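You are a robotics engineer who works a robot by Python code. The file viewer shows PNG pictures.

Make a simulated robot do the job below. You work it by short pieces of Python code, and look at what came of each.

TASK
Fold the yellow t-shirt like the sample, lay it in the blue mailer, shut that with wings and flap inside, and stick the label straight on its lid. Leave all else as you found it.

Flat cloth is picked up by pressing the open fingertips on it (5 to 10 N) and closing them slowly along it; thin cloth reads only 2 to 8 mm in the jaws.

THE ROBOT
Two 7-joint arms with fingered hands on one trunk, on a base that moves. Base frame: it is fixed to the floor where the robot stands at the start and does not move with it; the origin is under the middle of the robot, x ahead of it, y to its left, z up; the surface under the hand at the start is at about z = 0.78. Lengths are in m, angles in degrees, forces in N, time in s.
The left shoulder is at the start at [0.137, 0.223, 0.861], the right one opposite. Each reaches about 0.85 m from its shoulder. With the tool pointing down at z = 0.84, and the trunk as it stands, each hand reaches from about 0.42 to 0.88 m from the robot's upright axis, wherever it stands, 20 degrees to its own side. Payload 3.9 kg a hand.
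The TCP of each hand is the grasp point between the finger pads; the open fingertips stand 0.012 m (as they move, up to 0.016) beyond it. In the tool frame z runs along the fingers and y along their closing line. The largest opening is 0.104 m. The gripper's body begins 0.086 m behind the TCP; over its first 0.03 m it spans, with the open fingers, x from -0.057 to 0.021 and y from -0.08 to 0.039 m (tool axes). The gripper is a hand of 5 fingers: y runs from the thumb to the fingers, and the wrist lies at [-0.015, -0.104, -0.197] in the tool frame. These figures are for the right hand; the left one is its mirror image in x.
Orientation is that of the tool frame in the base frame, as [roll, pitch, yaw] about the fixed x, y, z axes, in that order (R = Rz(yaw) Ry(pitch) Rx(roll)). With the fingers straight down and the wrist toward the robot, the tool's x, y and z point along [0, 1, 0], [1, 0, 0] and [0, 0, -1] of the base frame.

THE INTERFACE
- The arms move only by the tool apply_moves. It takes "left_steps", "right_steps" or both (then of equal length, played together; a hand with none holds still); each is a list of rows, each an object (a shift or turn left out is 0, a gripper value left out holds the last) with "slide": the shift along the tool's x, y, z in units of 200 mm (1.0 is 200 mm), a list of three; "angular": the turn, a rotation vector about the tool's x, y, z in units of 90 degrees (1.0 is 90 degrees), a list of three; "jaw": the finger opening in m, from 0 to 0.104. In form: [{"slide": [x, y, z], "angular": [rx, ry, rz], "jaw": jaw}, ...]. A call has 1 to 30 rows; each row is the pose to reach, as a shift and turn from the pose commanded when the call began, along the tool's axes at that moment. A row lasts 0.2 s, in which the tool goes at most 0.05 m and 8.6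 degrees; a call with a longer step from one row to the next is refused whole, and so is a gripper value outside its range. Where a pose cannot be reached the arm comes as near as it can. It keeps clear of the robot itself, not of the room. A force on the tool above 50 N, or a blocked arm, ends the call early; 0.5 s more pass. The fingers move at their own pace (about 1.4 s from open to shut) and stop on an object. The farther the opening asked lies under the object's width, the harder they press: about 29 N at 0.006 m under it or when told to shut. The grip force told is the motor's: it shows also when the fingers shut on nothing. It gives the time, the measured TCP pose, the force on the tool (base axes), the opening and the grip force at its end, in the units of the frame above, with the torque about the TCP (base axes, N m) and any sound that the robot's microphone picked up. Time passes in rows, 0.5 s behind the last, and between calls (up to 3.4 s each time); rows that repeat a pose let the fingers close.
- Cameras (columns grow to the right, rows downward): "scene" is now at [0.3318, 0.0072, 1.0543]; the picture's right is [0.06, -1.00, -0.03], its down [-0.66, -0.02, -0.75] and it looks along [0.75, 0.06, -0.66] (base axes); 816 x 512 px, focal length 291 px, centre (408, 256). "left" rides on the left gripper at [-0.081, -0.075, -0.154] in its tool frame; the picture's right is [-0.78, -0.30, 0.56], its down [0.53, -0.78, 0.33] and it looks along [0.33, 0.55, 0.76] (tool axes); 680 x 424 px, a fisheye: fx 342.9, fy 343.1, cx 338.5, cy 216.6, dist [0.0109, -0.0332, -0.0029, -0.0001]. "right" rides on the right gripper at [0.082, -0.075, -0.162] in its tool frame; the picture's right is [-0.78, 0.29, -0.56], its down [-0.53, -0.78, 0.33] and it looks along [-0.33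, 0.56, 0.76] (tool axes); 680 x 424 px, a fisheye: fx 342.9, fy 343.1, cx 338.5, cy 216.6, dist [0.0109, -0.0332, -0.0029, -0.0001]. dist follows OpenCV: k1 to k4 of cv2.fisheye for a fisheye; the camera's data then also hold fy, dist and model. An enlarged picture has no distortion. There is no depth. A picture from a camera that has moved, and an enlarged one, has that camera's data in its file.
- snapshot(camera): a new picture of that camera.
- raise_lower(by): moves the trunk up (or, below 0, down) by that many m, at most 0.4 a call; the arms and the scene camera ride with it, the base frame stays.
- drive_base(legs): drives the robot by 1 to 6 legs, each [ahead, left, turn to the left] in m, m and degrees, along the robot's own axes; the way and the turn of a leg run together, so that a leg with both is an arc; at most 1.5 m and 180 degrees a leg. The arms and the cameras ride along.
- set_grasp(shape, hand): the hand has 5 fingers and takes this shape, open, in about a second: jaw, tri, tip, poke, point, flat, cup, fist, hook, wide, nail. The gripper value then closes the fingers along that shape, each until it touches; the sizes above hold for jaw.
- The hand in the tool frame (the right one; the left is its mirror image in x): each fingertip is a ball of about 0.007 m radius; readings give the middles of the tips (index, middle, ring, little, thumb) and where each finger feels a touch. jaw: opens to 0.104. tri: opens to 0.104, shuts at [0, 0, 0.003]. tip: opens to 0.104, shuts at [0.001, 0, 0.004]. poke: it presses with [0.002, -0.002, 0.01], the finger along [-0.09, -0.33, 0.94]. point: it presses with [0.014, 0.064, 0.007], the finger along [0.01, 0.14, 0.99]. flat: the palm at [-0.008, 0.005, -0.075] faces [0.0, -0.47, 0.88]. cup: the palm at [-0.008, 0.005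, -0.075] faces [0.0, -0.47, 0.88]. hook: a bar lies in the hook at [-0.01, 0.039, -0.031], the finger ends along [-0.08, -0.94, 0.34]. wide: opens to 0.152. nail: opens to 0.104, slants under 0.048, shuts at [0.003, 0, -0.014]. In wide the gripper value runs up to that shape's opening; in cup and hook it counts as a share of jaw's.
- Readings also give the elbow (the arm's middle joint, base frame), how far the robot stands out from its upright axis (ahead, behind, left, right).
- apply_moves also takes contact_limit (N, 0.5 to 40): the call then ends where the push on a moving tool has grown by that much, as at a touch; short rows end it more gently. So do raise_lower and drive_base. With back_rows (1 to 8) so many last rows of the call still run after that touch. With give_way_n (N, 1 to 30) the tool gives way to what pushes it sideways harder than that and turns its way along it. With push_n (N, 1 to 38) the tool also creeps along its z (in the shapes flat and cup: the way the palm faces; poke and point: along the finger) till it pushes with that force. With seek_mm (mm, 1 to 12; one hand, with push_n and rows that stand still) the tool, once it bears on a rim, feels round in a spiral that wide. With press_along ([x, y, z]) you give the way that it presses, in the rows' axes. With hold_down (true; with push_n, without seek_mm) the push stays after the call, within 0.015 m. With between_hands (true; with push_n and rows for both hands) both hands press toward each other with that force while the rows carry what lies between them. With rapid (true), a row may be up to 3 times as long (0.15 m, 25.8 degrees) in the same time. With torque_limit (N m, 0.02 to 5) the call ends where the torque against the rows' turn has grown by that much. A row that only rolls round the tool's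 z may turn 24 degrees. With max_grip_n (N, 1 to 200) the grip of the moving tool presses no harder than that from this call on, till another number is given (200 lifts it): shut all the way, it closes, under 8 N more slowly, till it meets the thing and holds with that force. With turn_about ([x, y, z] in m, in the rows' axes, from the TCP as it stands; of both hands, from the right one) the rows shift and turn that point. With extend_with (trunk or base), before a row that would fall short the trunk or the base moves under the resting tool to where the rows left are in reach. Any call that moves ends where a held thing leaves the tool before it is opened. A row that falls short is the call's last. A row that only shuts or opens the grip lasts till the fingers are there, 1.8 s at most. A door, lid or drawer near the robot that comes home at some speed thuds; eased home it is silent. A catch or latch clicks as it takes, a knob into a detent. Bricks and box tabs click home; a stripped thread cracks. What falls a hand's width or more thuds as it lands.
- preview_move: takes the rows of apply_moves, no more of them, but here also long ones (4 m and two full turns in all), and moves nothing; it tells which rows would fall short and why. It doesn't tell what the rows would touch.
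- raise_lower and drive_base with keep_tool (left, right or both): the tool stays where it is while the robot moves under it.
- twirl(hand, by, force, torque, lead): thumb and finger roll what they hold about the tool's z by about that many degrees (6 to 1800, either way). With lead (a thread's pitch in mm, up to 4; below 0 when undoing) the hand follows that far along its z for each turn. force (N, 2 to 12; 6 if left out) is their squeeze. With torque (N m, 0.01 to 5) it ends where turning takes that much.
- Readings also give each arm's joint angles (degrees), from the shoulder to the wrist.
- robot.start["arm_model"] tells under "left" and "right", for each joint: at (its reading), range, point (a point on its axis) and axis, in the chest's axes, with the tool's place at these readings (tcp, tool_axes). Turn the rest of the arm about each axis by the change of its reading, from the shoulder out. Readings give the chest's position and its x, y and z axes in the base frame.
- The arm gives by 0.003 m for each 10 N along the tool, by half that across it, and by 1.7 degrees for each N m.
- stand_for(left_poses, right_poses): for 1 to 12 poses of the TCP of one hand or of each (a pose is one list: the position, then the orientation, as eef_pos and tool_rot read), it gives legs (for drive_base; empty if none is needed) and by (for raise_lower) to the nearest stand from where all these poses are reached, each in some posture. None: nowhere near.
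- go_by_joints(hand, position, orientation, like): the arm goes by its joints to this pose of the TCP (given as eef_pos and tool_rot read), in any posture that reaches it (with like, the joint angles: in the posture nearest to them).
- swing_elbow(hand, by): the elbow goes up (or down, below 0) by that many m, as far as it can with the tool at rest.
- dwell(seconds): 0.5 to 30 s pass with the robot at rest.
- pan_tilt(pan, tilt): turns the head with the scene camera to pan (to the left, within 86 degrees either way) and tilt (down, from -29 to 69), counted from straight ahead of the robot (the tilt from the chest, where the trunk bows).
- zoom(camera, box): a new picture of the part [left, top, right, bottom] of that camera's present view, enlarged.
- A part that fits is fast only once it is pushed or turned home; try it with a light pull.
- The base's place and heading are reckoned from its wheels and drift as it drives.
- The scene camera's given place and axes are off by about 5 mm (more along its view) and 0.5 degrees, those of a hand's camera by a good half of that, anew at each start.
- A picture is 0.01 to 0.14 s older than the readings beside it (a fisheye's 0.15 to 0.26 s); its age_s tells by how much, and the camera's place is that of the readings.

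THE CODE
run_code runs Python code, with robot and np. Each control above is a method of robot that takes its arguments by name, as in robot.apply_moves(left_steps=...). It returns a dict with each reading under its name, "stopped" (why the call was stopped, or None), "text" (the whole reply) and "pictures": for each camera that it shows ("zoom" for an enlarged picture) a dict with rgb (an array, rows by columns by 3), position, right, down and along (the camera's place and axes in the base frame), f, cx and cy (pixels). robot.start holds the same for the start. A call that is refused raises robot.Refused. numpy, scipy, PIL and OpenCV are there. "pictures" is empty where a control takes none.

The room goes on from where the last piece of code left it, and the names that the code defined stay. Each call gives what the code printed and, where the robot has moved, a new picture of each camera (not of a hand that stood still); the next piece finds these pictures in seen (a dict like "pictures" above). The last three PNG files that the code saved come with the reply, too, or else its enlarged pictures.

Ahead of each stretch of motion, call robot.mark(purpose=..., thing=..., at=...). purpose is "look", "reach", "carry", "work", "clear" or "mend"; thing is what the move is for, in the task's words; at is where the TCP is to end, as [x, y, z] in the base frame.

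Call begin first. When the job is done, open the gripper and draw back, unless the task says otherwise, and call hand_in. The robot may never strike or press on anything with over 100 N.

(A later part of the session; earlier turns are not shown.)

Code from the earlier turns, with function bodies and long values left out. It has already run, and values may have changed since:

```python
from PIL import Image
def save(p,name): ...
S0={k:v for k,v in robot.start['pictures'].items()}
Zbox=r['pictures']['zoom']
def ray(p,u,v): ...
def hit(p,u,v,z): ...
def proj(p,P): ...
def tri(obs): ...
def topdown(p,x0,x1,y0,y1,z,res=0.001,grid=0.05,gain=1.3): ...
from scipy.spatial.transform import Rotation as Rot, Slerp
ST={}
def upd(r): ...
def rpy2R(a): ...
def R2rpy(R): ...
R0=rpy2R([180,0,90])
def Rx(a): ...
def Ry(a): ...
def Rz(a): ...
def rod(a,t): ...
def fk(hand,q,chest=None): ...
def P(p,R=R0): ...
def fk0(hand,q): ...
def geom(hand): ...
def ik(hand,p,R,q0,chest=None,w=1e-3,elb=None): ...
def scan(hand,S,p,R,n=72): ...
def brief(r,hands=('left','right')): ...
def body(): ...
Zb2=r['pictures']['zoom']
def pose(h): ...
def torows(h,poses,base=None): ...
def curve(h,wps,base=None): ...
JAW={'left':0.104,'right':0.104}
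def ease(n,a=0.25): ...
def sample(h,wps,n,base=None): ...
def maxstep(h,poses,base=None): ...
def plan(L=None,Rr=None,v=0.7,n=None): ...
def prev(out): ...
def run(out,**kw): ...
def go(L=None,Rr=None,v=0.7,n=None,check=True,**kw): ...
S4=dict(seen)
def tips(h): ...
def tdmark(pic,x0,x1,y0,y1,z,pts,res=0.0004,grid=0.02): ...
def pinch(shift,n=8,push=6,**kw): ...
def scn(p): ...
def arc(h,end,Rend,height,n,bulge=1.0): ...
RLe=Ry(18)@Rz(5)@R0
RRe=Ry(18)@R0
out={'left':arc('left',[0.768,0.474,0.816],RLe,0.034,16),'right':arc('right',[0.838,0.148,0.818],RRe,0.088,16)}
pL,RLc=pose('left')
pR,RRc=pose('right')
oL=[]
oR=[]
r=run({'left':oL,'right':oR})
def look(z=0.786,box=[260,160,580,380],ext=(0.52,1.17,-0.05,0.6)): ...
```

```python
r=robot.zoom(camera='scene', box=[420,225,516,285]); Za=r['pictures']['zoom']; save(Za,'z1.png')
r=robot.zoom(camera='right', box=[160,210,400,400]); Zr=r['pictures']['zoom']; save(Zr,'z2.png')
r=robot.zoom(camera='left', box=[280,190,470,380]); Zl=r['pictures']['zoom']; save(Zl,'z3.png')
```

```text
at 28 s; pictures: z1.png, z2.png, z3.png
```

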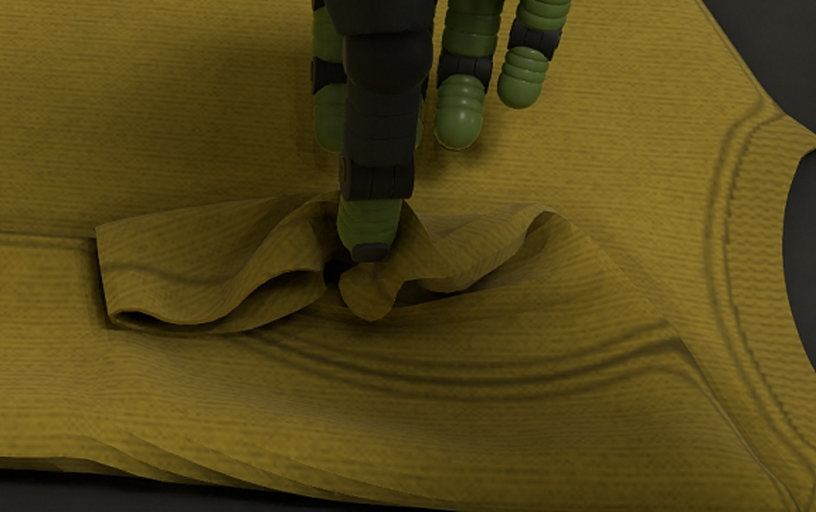

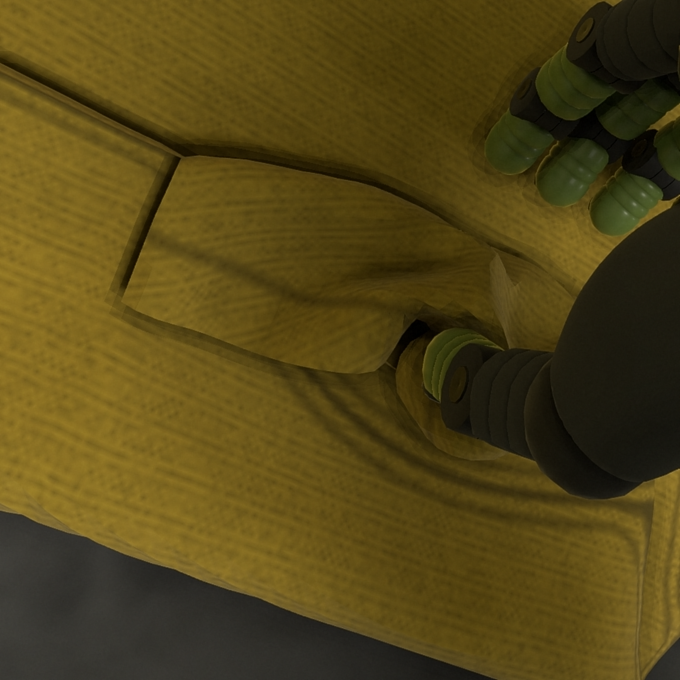

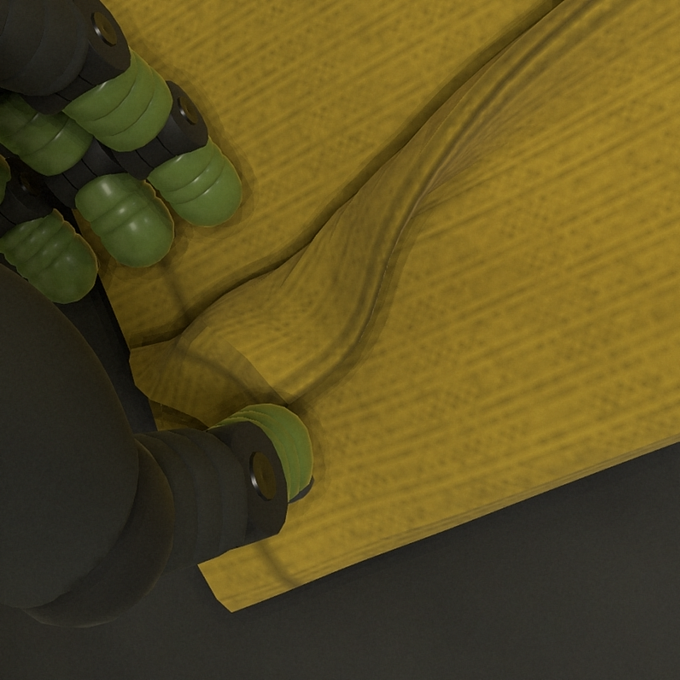

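```python
def at_tip(h,i,P,R):
    """TCP so that fingertip i is at P"""
    return np.array(P,float)-R@np.array(ST[h+'_fingertips'][i])
Rb=Ry(-10)@R0
L=[(at_tip('left',4,P,Rq),Rq) for P,Rq in (([0.742,0.482,0.805],Ry(0)@R0),([0.752,0.483,0.7955],Rb),([0.80,0.485,0.795],Rb),([0.825,0.485,0.80],Rb),([0.85,0.48,0.85],Rb))]
Rr=[(at_tip('right',4,P,Rq),Rq) for P,Rq in (([0.762,0.16,0.812],Ry(0)@R0),([0.772,0.16,0.797],Rb),([0.84,0.155,0.797],Rb),([0.885,0.148,0.803],Rb),([0.895,0.145,0.85],Rb))]
out=plan(L,Rr,v=0.4); print(len(out['left'])); r=prev(out)
if 'every row is in reach' in r['text']:
    robot.mark(purpose='work', thing='yellow t-shirt (smooth the near flap)', at=[float(x) for x in Rr[-1][0]])
    r=run(out); _=look()
```

```text
25
preview: every row is in reach
left fingertips at the last pose, as now bent (base frame): [[0.899, 0.475, 0.858], [0.899, 0.492, 0.858], [0.898, 0.508, 0.862], [0.898, 0.524, 0.874], [0.849, 0.481, 0.85]]
right fingertips at the last pose, as now bent (base frame): [[0.952, 0.151, 0.858], [0.952, 0.134, 0.858], [0.951, 0.118, 0.862], [0.951, 0.102, 0.875], [0.894, 0.145, 0.849]]
t 33.6 stopped: None
  left [0.8738, 0.4814, 0.858] [170.1, 0.0, 90.1] F [0.2, -0.7, -0.4] gap 0.034 grip 0.1 elb [0.472, 0.645, 1.007] q [76.3, 48.3, -66.1, 85.3, 46.9, -58.1, 40.4]
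  right [0.9236, 0.1449, 0.8574] [170.1, 0.0, 89.9] F [-0.2, -0.1, 0.0] gap 0.0414 grip 0.1 elb [0.573, -0.088, 1.06] q [93.4, 12.9, -92.2, 62.6, -132.9, 58.3, -116.6]
  * left joints allow a turn about the tool's z of: [90.0, -120.0]
  * right joints allow a turn about the tool's z of: [50.0, -30.0]
at 34 s; pictures: scene, right, left, z1.png, z3.png
```

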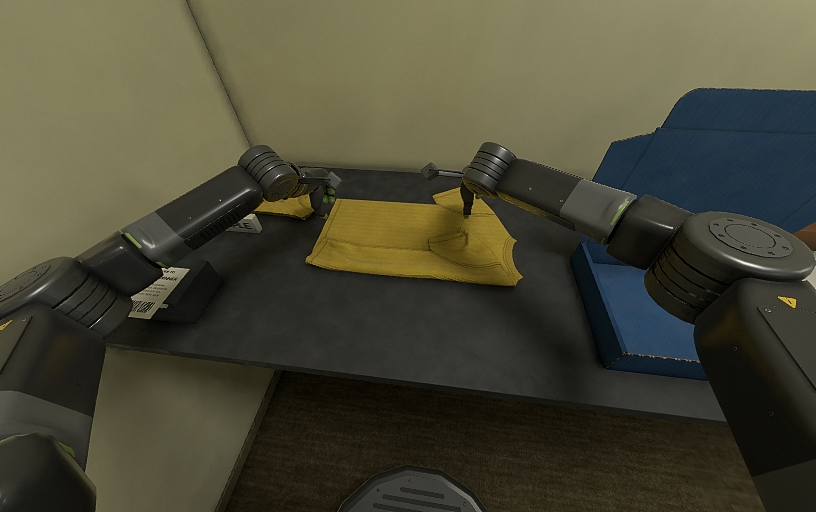

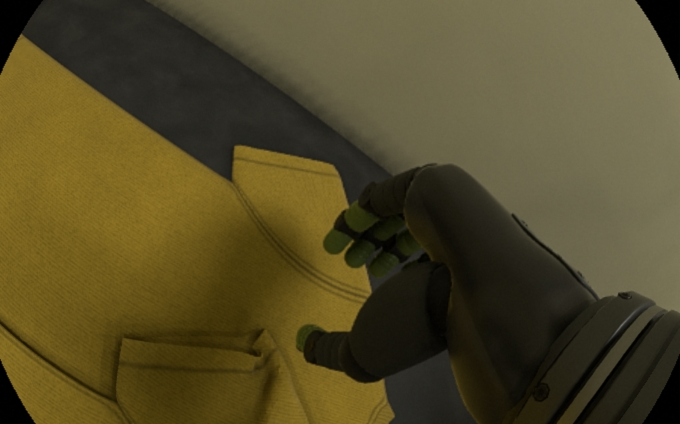

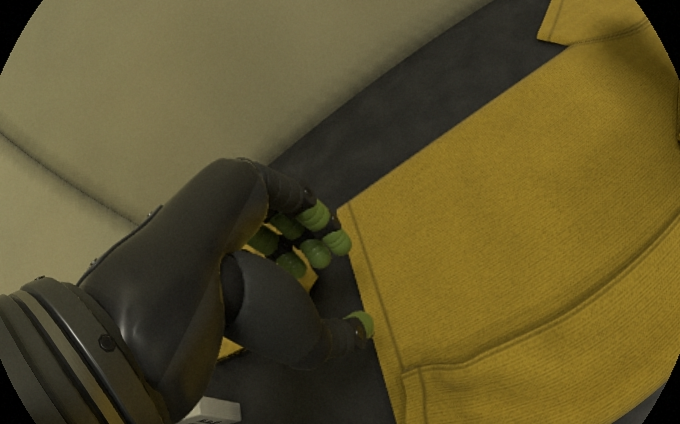

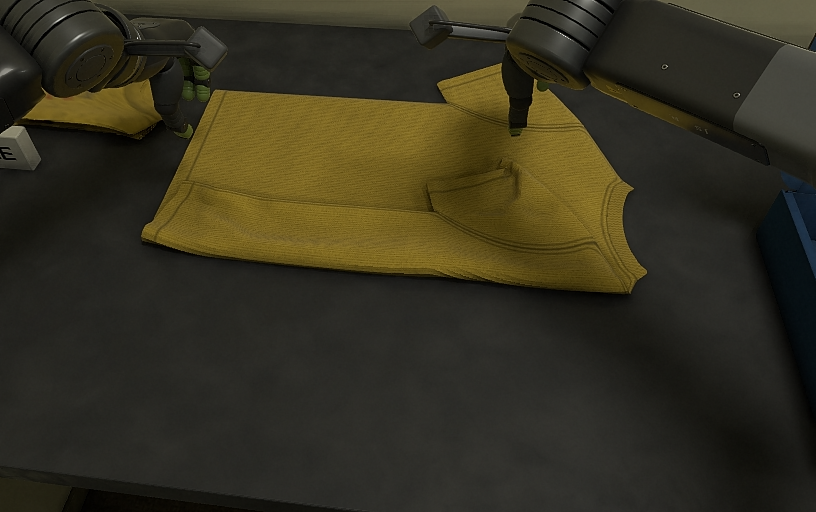

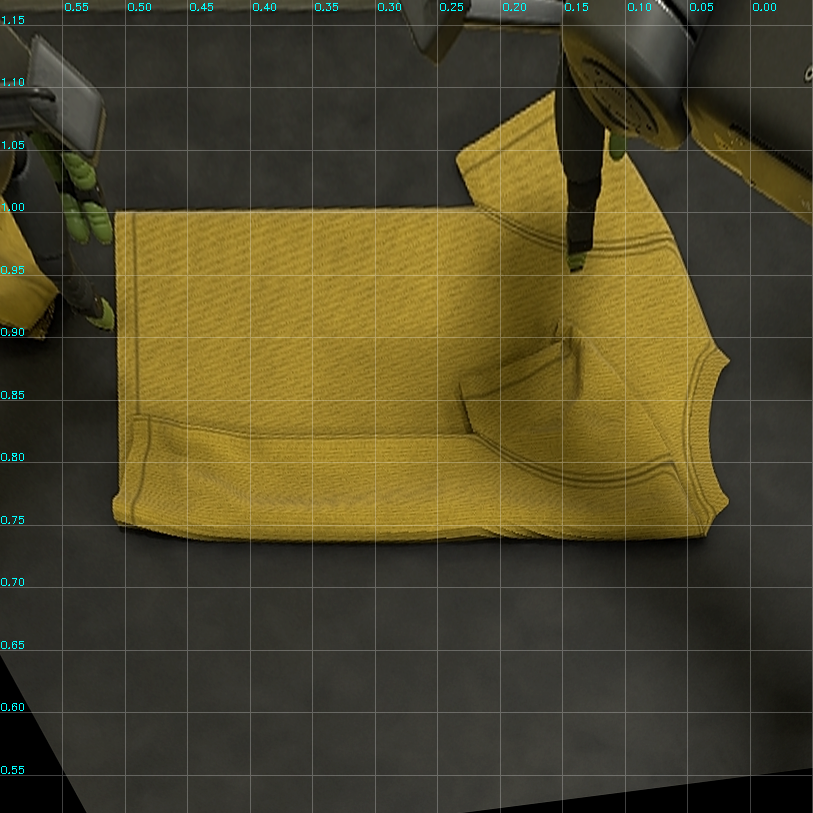

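```python
S6=dict(seen)
s4=scn(S4['scene']); zb2=scn(Zb2); zb=scn(Zbox); s0=scn(S0['scene'])
print('wing L top outer',tri([(s4,611,142),(zb2,179,101),(zb,171,58)]))
print('lid L top',tri([(s4,661,128),(zb2,233,80),(zb,245,49)]))
print('hinge L',tri([(s4,581,241),(zb2,191,269),(zb,233,295)]))
print('front L top',tri([(s4,621,353),(zb2,218,422),(zb,278,434)]))
print('front R top',tri([(zb2,594,455),(zb,566,387),(S0['right'],453,379)]))
print('hinge R',tri([(s4,745,253),(zb2,468,285),(zb,470,302)]))
r=robot.zoom(camera='scene', box=[560,70,816,400]); save(r['pictures']['zoom'],'z1.png')
```

```text
wing L top outer (array([ 0.8483, -0.0657,  1.0604]), [0.004391794952326493, 0.005016522962757508, 0.007104787787442502])
lid L top (array([ 0.8379, -0.1196,  1.0888]), [0.002620073238160139, 0.006204329501664643, 0.006377529768020157])
hinge L (array([ 0.8536, -0.1096,  0.8311]), [0.0031025672178855955, 0.007146771451527237, 0.008029396352116774])
front L top (array([ 0.599 , -0.1141,  0.8218]), [0.005993603281320764, 0.006557877050639569, 0.00874630503206079])
front R top (array([ 0.5716, -0.42  ,  0.8558]), [0.005154526700628066, 0.006029421070074733, 0.0029792733197203177])
hinge R (array([ 0.855 , -0.4468,  0.8313]), [0.007293899460644375, 0.00645849252958505, 0.01248586386581508])
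at 34 s; pictures: z1.png
```

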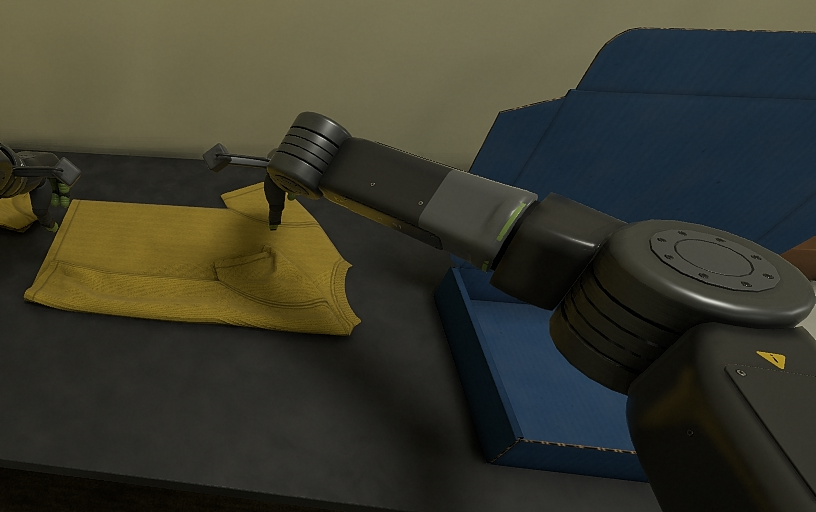

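```python
robot.mark(purpose='reach', thing='yellow t-shirt (far hem corner and sleeve)', at=[1.06,0.2,0.857])
r=robot.drive_base(legs=[[0.135,-0.005,5]]); brief(r); body()
```

```text
t 35.7 stopped: None
  left [0.986, 0.5342, 0.8579] [170.0, 0.0, 94.8] F [0.2, -1.0, -0.4] gap 0.034 grip 0.1 elb [0.573, 0.665, 1.007] q [76.3, 48.3, -66.1, 85.4, 46.9, -58.1, 40.4]
  right [1.0627, 0.2031, 0.8575] [170.1, 0.0, 94.5] F [-0.4, 0.2, 0.1] gap 0.0414 grip 0.0 elb [0.733, -0.058, 1.06] q [93.4, 12.9, -92.2, 62.7, -133.0, 58.4, -116.5]
{'robot x, y, heading': [0.3435, 0.1865, 4.4], 'chest position': [0.3527, 0.1919, 1.0871], 'chest axes': [[0.9887, 0.0767, -0.1289], [-0.0776, 0.997, -0.0013], [0.1284, 0.0112, 0.9917]], 'trunk travel left (down, up)': [-0.204, 0.188], 'stands out': [0.78, 0.41, 0.53, 0.34], 'head pan, tilt': [7.9, 39.9]}
at 36 s; pictures: scene, right, left
```

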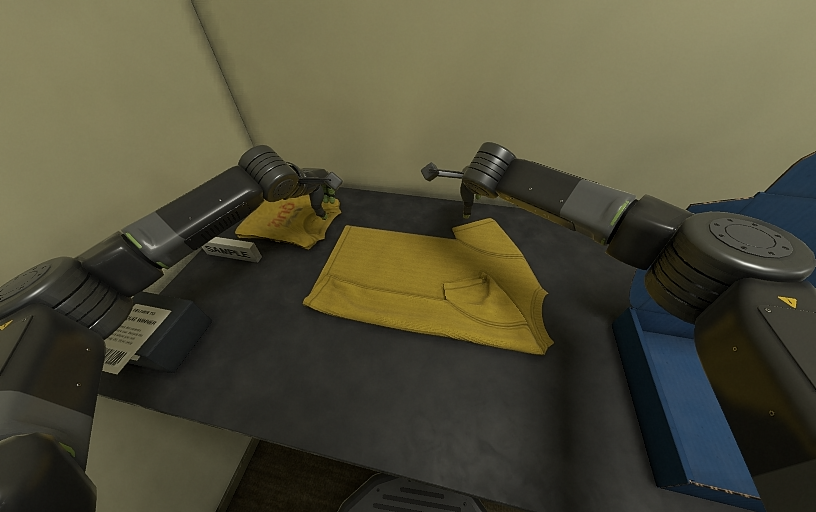

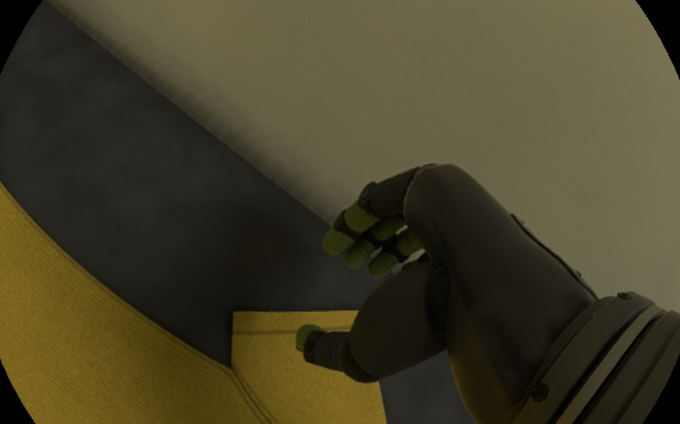

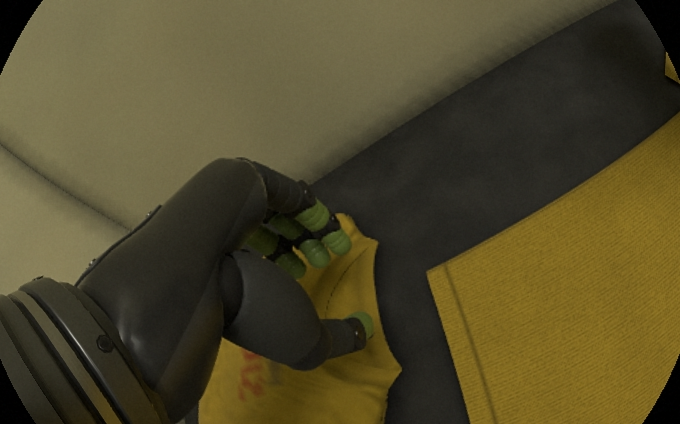

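```python
S7=dict(seen)
print('hem corner',hit(S7['left'],426,271,0.783),'sleeve lower',hit(S7['right'],233,311,0.783),hit(S7['right'],355,310,0.783),'armpit',hit(S7['right'],231,366,0.783))
p=look(0.784,box=[200,170,600,400],ext=(0.65,1.17,-0.05,0.85))
a=topdown(S7['left'],0.9,1.18,0.35,0.63,0.783,res=0.0005,grid=0.02); b=topdown(S7['right'],0.9,1.18,0.02,0.30,0.783,res=0.0005,grid=0.02)
h=min(a.shape[0],b.shape[0]); Image.fromarray(np.hstack([a[:h],b[:h]])).save('z2.png')
```

```text
hem corner [1.01   0.5086 0.783 ] sleeve lower [1.05  0.231 0.783] [1.11   0.1353 0.783 ] armpit [1.0141 0.2156 0.783 ]
at 36 s; pictures: z1.png, z3.png, z2.png
```

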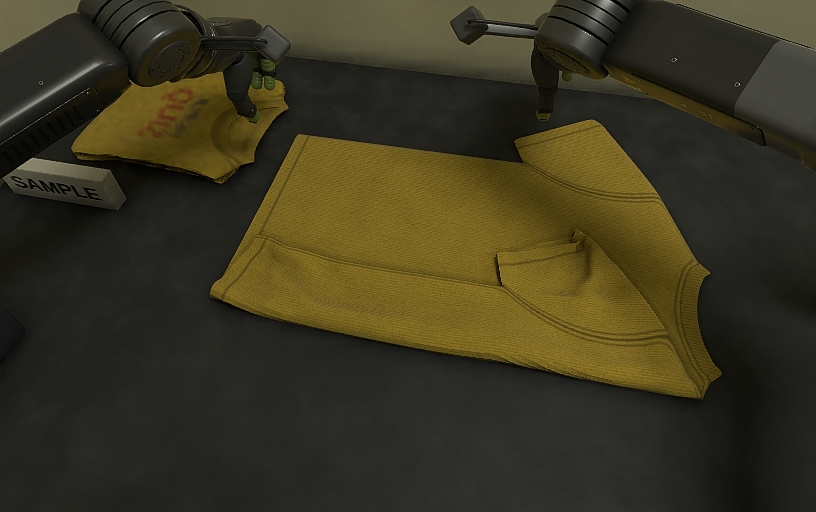

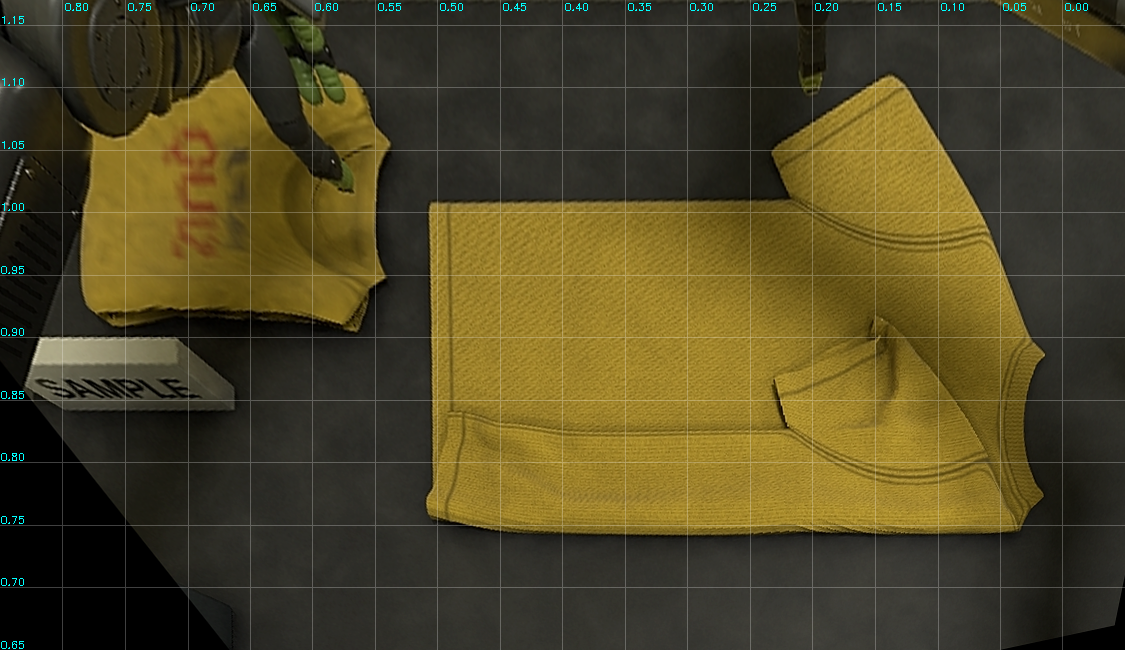

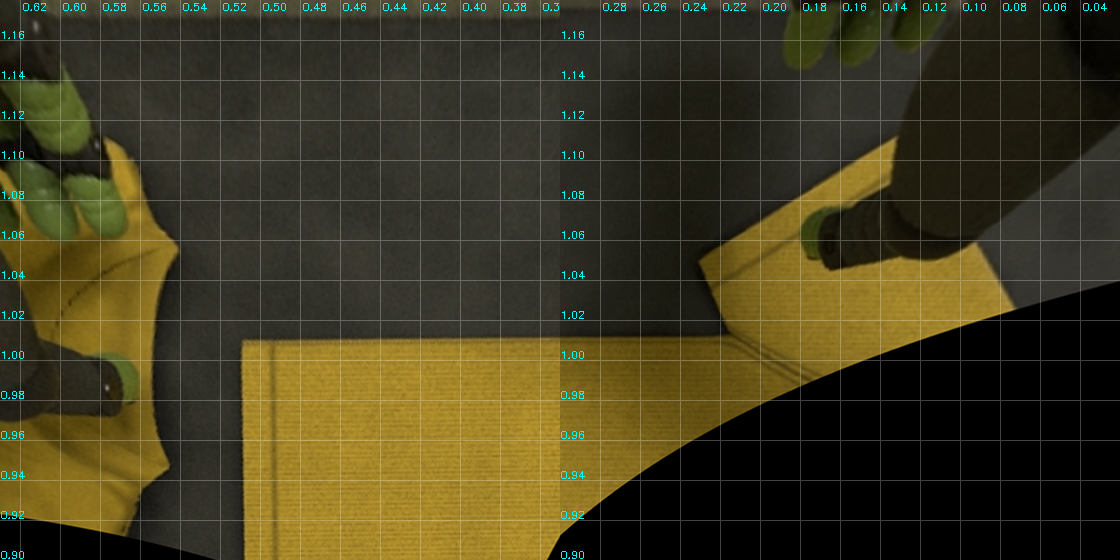

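```python
RL=Rz(35)@R0; RR=Rz(32)@R0
gL=np.array([0.998,0.498,0])-0.0225*RL[:,1]-0.011*RL[:,0]; gL[2]=0.80
gR=np.array([1.114,0.129,0])+0.022*RR[:,0]-0.0305*RR[:,1]; gR[2]=0.80
print(gL,gR)
robot.mark(purpose='reach', thing='yellow t-shirt (far hem corner and sleeve)', at=[float(x) for x in gR])
r=go(L=[(gL+[0,0,0.025],RL,0.030),(gL,RL,0.030)],Rr=[(gR+[0,0,0.025],RR,0.035),(gR,RR,0.035)],v=0.7)
if r is not None:
    print(tips('left'),tips('right'))
    pl=robot.snapshot(camera='left')['pictures']['left']; pr=robot.snapshot(camera='right')['pictures']['right']
    a=tdmark(pl,0.9,1.1,0.38,0.58,0.783,tips('left')); b=tdmark(pr,0.97,1.17,0.05,0.25,0.783,tips('right'))
    h=min(a.shape[0],b.shape[0]); Image.fromarray(np.hstack([a[:h],b[:h]])).save('z1.png')
```

```text
[0.9859 0.4761 0.8   ] [1.0765 0.1315 0.8   ]
NOT RUN: right hand would fall short: row 7, 8 (row 7: joint 7 at its end (1 is at the shoulder); short by 0.016 m and 3.0 degrees; another posture of the arm reaches the last pose; with extend_with the robot looks for a place from which the rows are in reach)
left fingertips at the last pose, as now bent (base frame): [[1.01, 0.486, 0.796], [1.0, 0.499, 0.796], [0.991, 0.513, 0.8], [0.983, 0.527, 0.812], [0.965, 0.461, 0.797]]
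right fingertips at the last pose, as now bent (base frame): [[1.098, 0.152, 0.796], [1.107, 0.138, 0.796], [1.116, 0.125, 0.8], [1.125, 0.111, 0.812], [1.051, 0.116, 0.797]]
at 36 s; pictures: scene
```

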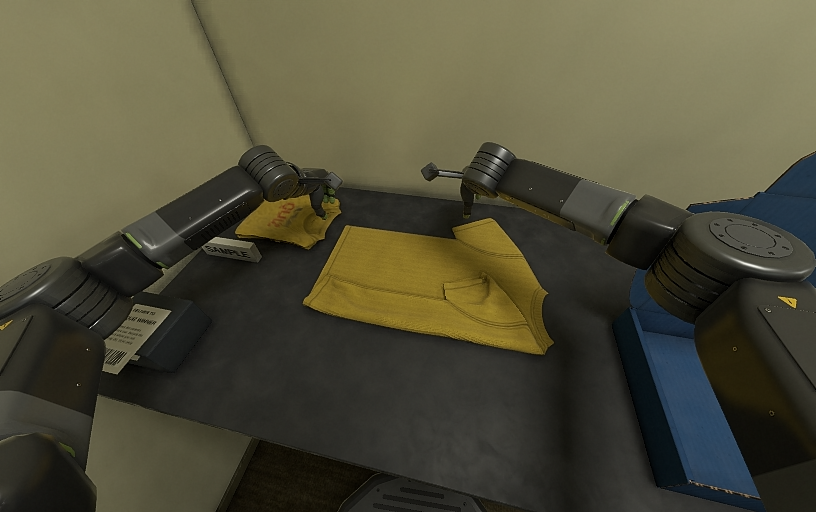

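```python
RR=Rz(15)@R0; gR=np.array([1.076,0.134,0.80])
robot.mark(purpose='reach', thing='yellow t-shirt (far hem corner and sleeve)', at=[float(x) for x in gR])
r=go(L=[(gL+[0,0,0.025],RL,0.030),(gL,RL,0.030)],Rr=[(gR+[0,0,0.025],RR,0.035),(gR,RR,0.035)],v=0.7)
if r is not None:
    print(tips('left'),tips('right'))
    pl=robot.snapshot(camera='left')['pictures']['left']; pr=robot.snapshot(camera='right')['pictures']['right']
    a=tdmark(pl,0.9,1.1,0.38,0.58,0.783,tips('left')); b=tdmark(pr,0.97,1.17,0.05,0.25,0.783,tips('right'))
    h=min(a.shape[0],b.shape[0]); Image.fromarray(np.hstack([a[:h],b[:h]])).save('z1.png')
```

```text
t 38.2 stopped: None
  left [0.9858, 0.4758, 0.7998] [-180.0, -0.3, 124.8] F [-0.4, -0.7, 1.0] gap 0.0297 grip 0.1 elb [0.633, 0.589, 0.984] q [76.3, 31.0, -69.3, 75.5, 35.0, -82.2, 71.9]
  right [1.0758, 0.1339, 0.7999] [179.9, -0.1, 105.1] F [-0.2, 0.1, 0.4] gap 0.0359 grip 0.1 elb [0.728, -0.08, 1.036] q [89.0, 16.9, -89.5, 50.7, -113.3, 50.0, -148.9]
  * left joints allow a turn about the tool's z of: [110.0, -60.0]
  * right joints allow a turn about the tool's z of: [60.0, -10.0]
[[1.0068 0.483  0.7958]
 [0.9977 0.4979 0.7958]
 [0.988  0.5108 0.8004]
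 [0.9817 0.5249 0.8117]
 [0.9673 0.4635 0.797 ]] [[1.098  0.1464 0.7971]
 [1.1026 0.1298 0.7957]
 [1.1064 0.1147 0.7999]
 [1.1128 0.0994 0.811 ]
 [1.0515 0.1275 0.7967]]
at 38 s; pictures: scene, right, left, z1.png
```

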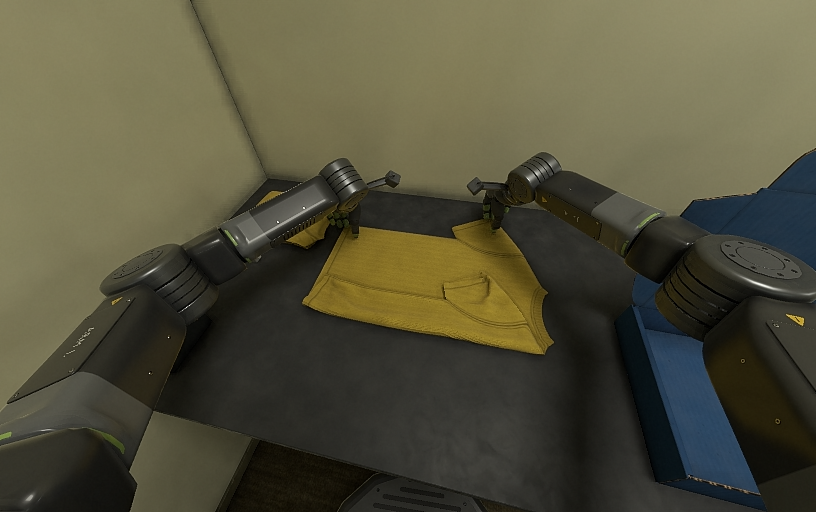

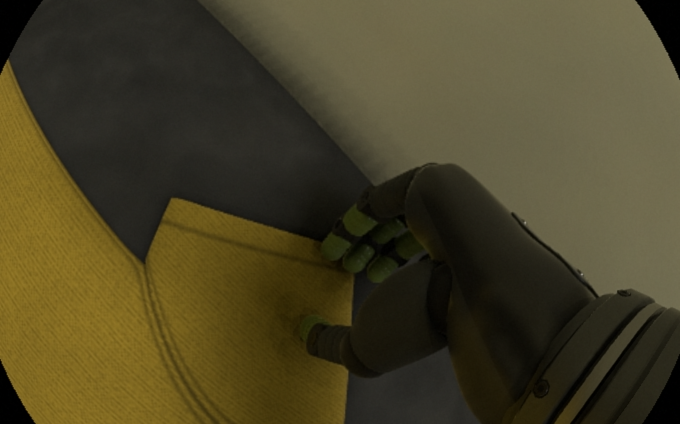

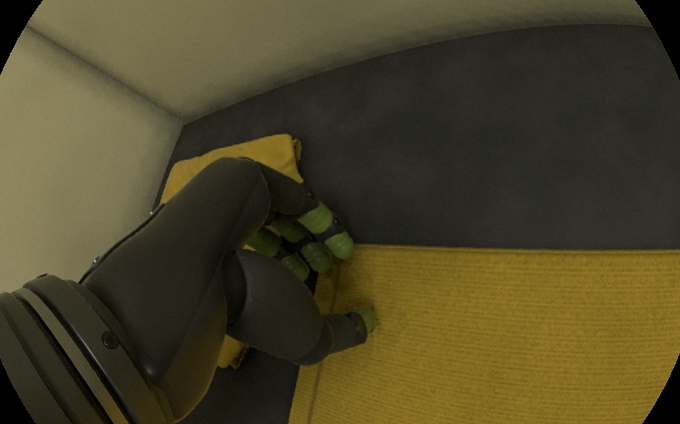

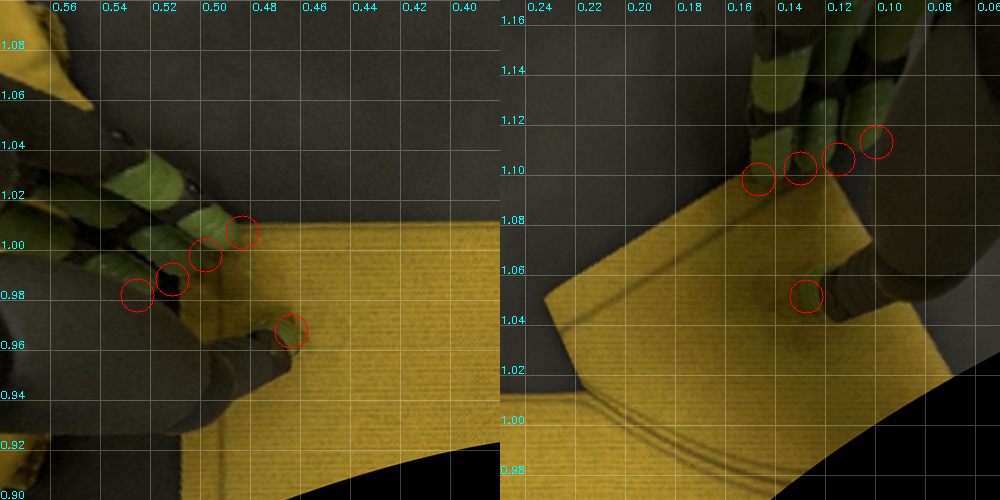

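```python
robot.mark(purpose='reach', thing='yellow t-shirt (pinch far hem corner and sleeve)', at=[1.065,0.13,0.793])
pL,_=pose('left'); pR,_=pose('right')
dL=np.array([-0.001,0,-0.005]); dR=np.array([-0.001,0,-0.005])
out={'left':[(pL+dL,RL,None)]*4,'right':[(pR+dR,RR,None)]*4}
r=run(out,push_n=6)
if all(ST[h+'_contact_force'][2]>3 for h in('left','right')):
    r=pinch({'left':-0.014,'right':-0.016},n=7)
    print(tips('left'),tips('right'))
    r=robot.zoom(camera='left', box=[250,190,430,340]); save(r['pictures']['zoom'],'z1.png')
    r=robot.zoom(camera='right', box=[200,170,420,340]); save(r['pictures']['zoom'],'z2.png')
    r=robot.zoom(camera='scene', box=[260,170,600,400]); Image.fromarray(topdown(scn(r['pictures']['zoom']),0.65,1.17,-0.05,0.6,0.784,res=0.0008)).save('z3.png')
```

```text
t 39.4 stopped: None
  left [0.9848, 0.4755, 0.7921] [-179.8, 0.2, 125.3] F [-0.4, -0.4, 2.6] gap 0.0296 grip 0.1 elb [0.632, 0.588, 0.98] q [75.4, 30.9, -69.2, 75.0, 34.6, -81.5, 72.6]
  right [1.0752, 0.1346, 0.793] [179.7, -0.1, 105.0] F [-0.2, -0.4, 5.8] gap 0.0364 grip 0.1 elb [0.728, -0.079, 1.032] q [88.3, 16.6, -89.7, 50.2, -113.7, 49.0, -148.7]
  * left_mean force: [-0.37, -0.65, 1.57]
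  * right_mean force: [-0.07, -0.27, 4.51]
  * left joints allow a turn about the tool's z of: [110.0, -60.0]
  * right joints allow a turn about the tool's z of: [50.0, -10.0]
at 40 s; pictures: scene, right, left
```

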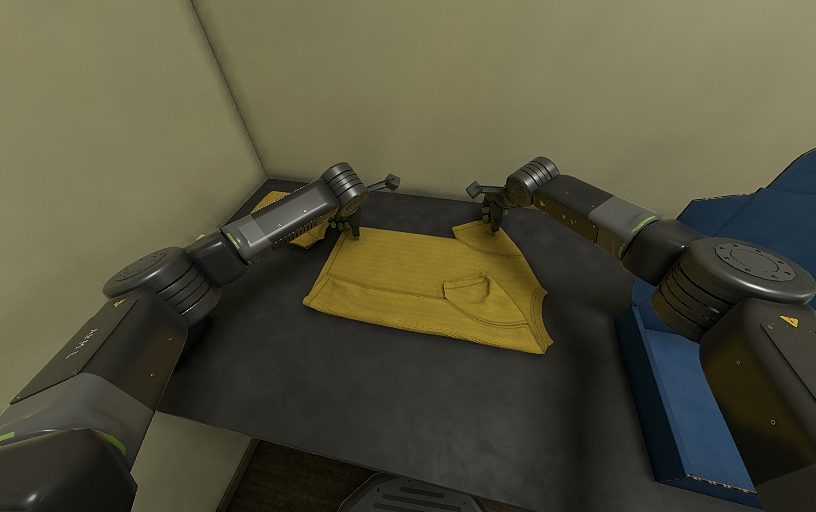

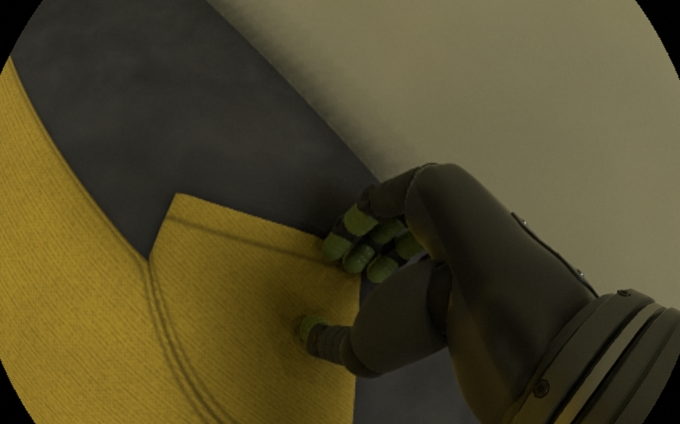

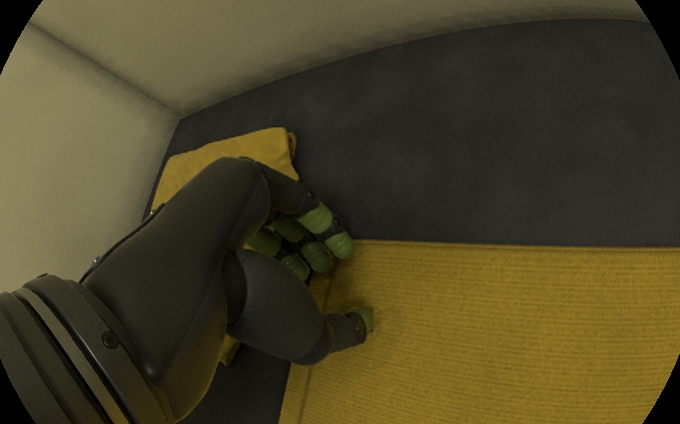

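```python
def pinch(shift,n=8,push=6,pre=0,post=2,**kw):
    out={}
    for h,s in shift.items():
        p,R=pose(h); j0=JAW[h]
        out[h]=[(p,R,j0)]*pre+[(p+R[:,1]*s*min(1,(i+1)/n),R,max(0,j0*(1-(i+1)/n))) for i in range(n+post)]
    return run(out,push_n=push,**kw)
r=pinch({'left':-0.014,'right':-0.016},n=7,pre=3)
print(tips('left'),tips('right'))
r=robot.zoom(camera='left', box=[250,190,430,340]); save(r['pictures']['zoom'],'z1.png')
r=robot.zoom(camera='right', box=[200,170,420,340]); save(r['pictures']['zoom'],'z2.png')
r=robot.zoom(camera='scene', box=[260,170,600,400]); Image.fromarray(topdown(scn(r['pictures']['zoom']),0.65,1.17,-0.05,0.6,0.784,res=0.0008)).save('z3.png')
```

```text
t 42.5 stopped: None
  left [0.9738, 0.4673, 0.7914] [179.8, 0.4, 125.3] F [-0.9, 0.2, 8.4] gap 0.003 grip 28.6 elb [0.629, 0.592, 0.976] q [74.4, 31.5, -69.2, 78.5, 33.6, -83.0, 74.7]
  right [1.0592, 0.1316, 0.7933] [179.5, -0.3, 105.1] F [-0.6, 1.0, 6.9] gap 0.0039 grip 29.3 elb [0.724, -0.098, 1.032] q [88.3, 20.1, -90.5, 57.4, -116.1, 49.8, -144.0]
  * left_mean force: [-0.18, -0.86, 7.38]
  * right_mean force: [0.05, 0.83, 7.08]
  * left joints allow a turn about the tool's z of: [110.0, -70.0]
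  * right joints allow a turn about the tool's z of: [60.0, -10.0]
[[0.9857 0.4653 0.7879]
 [0.9741 0.4814 0.7877]
 [0.9609 0.4907 0.7908]
 [0.9531 0.5056 0.8024]
 [0.9751 0.4695 0.7932]] [[1.0687 0.1396 0.7892]
 [1.0695 0.1234 0.7902]
 [1.0708 0.1068 0.7931]
 [1.0769 0.0927 0.805 ]
 [1.0619 0.1324 0.7954]]
at 44 s; pictures: scene, right, left, z1.png, z2.png, z3.png
```

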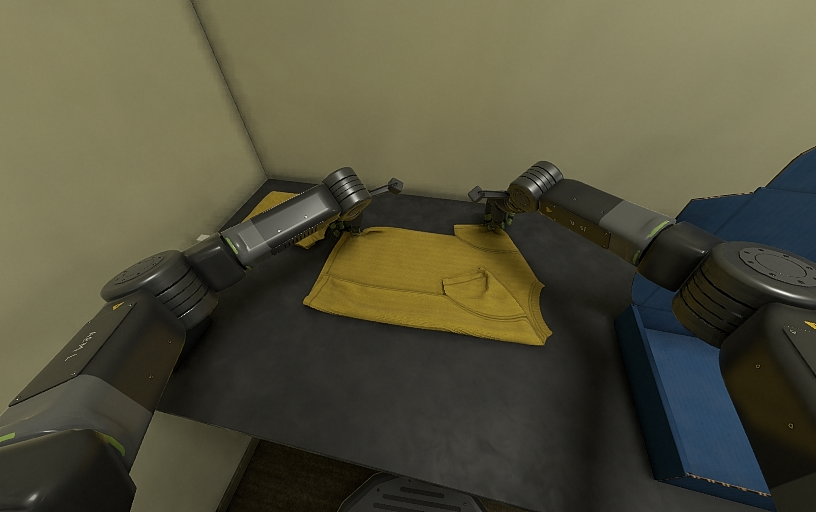

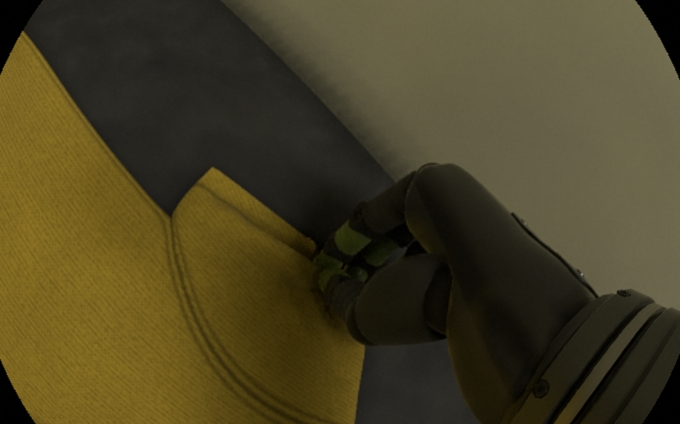

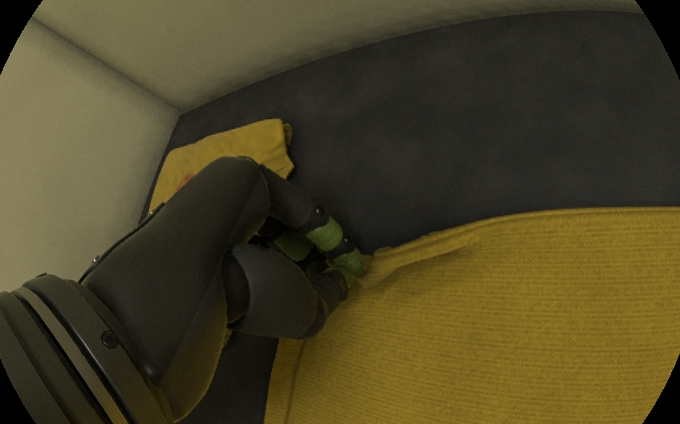

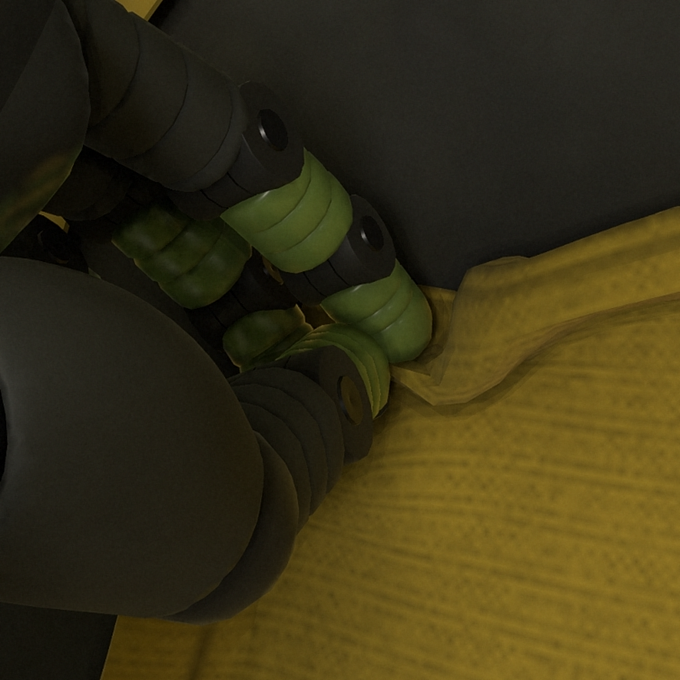

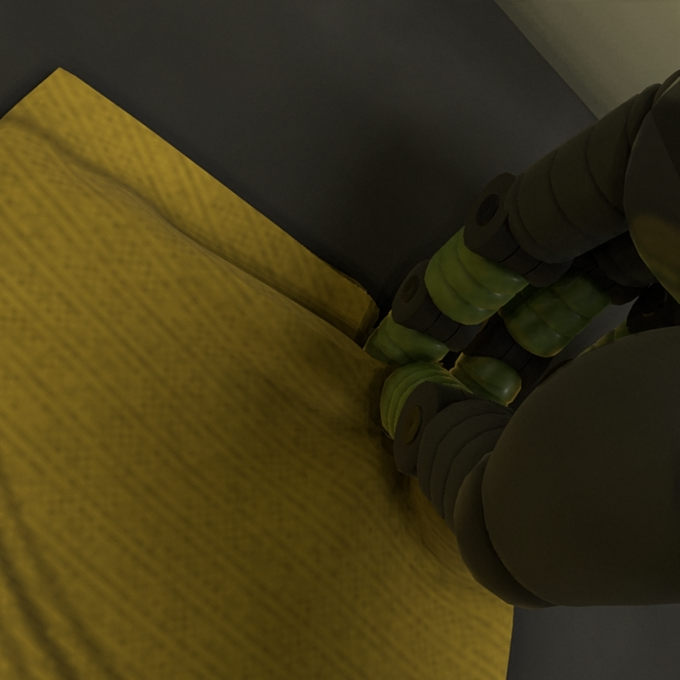

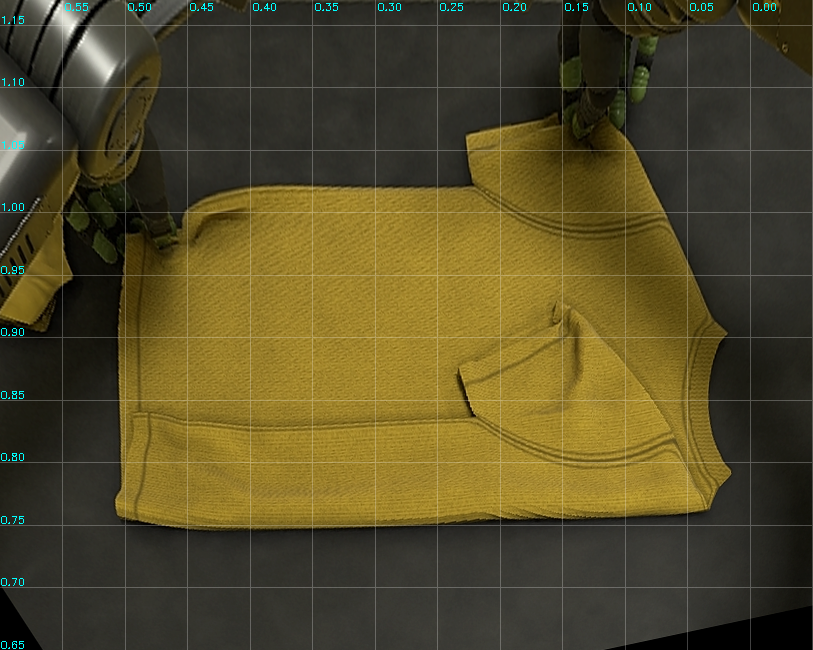

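```python
RLe=Ry(-8)@Rz(-5)@R0; RRe=Ry(-8)@Rz(0)@R0
out={'left':arc('left',[0.910,0.470,0.812],RLe,0.024,15),'right':arc('right',[0.850,0.127,0.819],RRe,0.080,15)}
print([maxstep(h,out[h]) for h in out]); r=prev(out)
if 'every row is in reach' in r['text']:
    robot.mark(purpose='work', thing='yellow t-shirt (fold far side in)', at=[0.850,0.127,0.819])
    r=run(out); p=look(0.786,box=[260,170,600,400],ext=(0.65,1.17,-0.05,0.6)); print(tips('left'),tips('right'))
```

```text
[np.float64(0.36954885033418367), np.float64(0.516910996720106)]
preview: every row is in reach
left fingertips at the last pose, as now bent (base frame): [[0.917, 0.462, 0.805], [0.92, 0.482, 0.805], [0.914, 0.497, 0.809], [0.916, 0.513, 0.821], [0.912, 0.47, 0.81]]
right fingertips at the last pose, as now bent (base frame): [[0.862, 0.132, 0.812], [0.859, 0.115, 0.814], [0.853, 0.099, 0.816], [0.853, 0.084, 0.829], [0.853, 0.127, 0.817]]
t 52.0 stopped: None
  left [0.9097, 0.4706, 0.8082] [172.1, -0.6, 84.9] F [0.1, -0.6, -0.6] gap 0.0 grip 29.2 elb [0.541, 0.682, 0.989] q [69.0, 53.4, -69.0, 102.9, 42.9, -57.0, 45.3]
  right [0.8497, 0.1265, 0.8161] [172.7, 0.6, 89.8] F [-0.3, 0.1, 0.4] gap 0.001 grip 28.7 elb [0.692, -0.186, 1.041] q [89.2, 36.4, -97.1, 119.4, -146.2, 84.5, -86.3]
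  * left joints allow a turn about the tool's z of: [180.0, -150.0]
  * right joints allow a turn about the tool's z of: [290.0, -60.0]
[[0.9164 0.4629 0.8054]
 [0.9197 0.4797 0.8039]
 [0.9135 0.4973 0.8087]
 [0.916  0.5129 0.8212]
 [0.9124 0.4716 0.8099]] [[0.8603 0.1323 0.8129]
 [0.8577 0.116  0.814 ]
 [0.8527 0.0995 0.8166]
 [0.8522 0.0843 0.829 ]
 [0.8523 0.1282 0.818 ]]
at 52 s; pictures: scene, right, left, z1.png, z3.png
```

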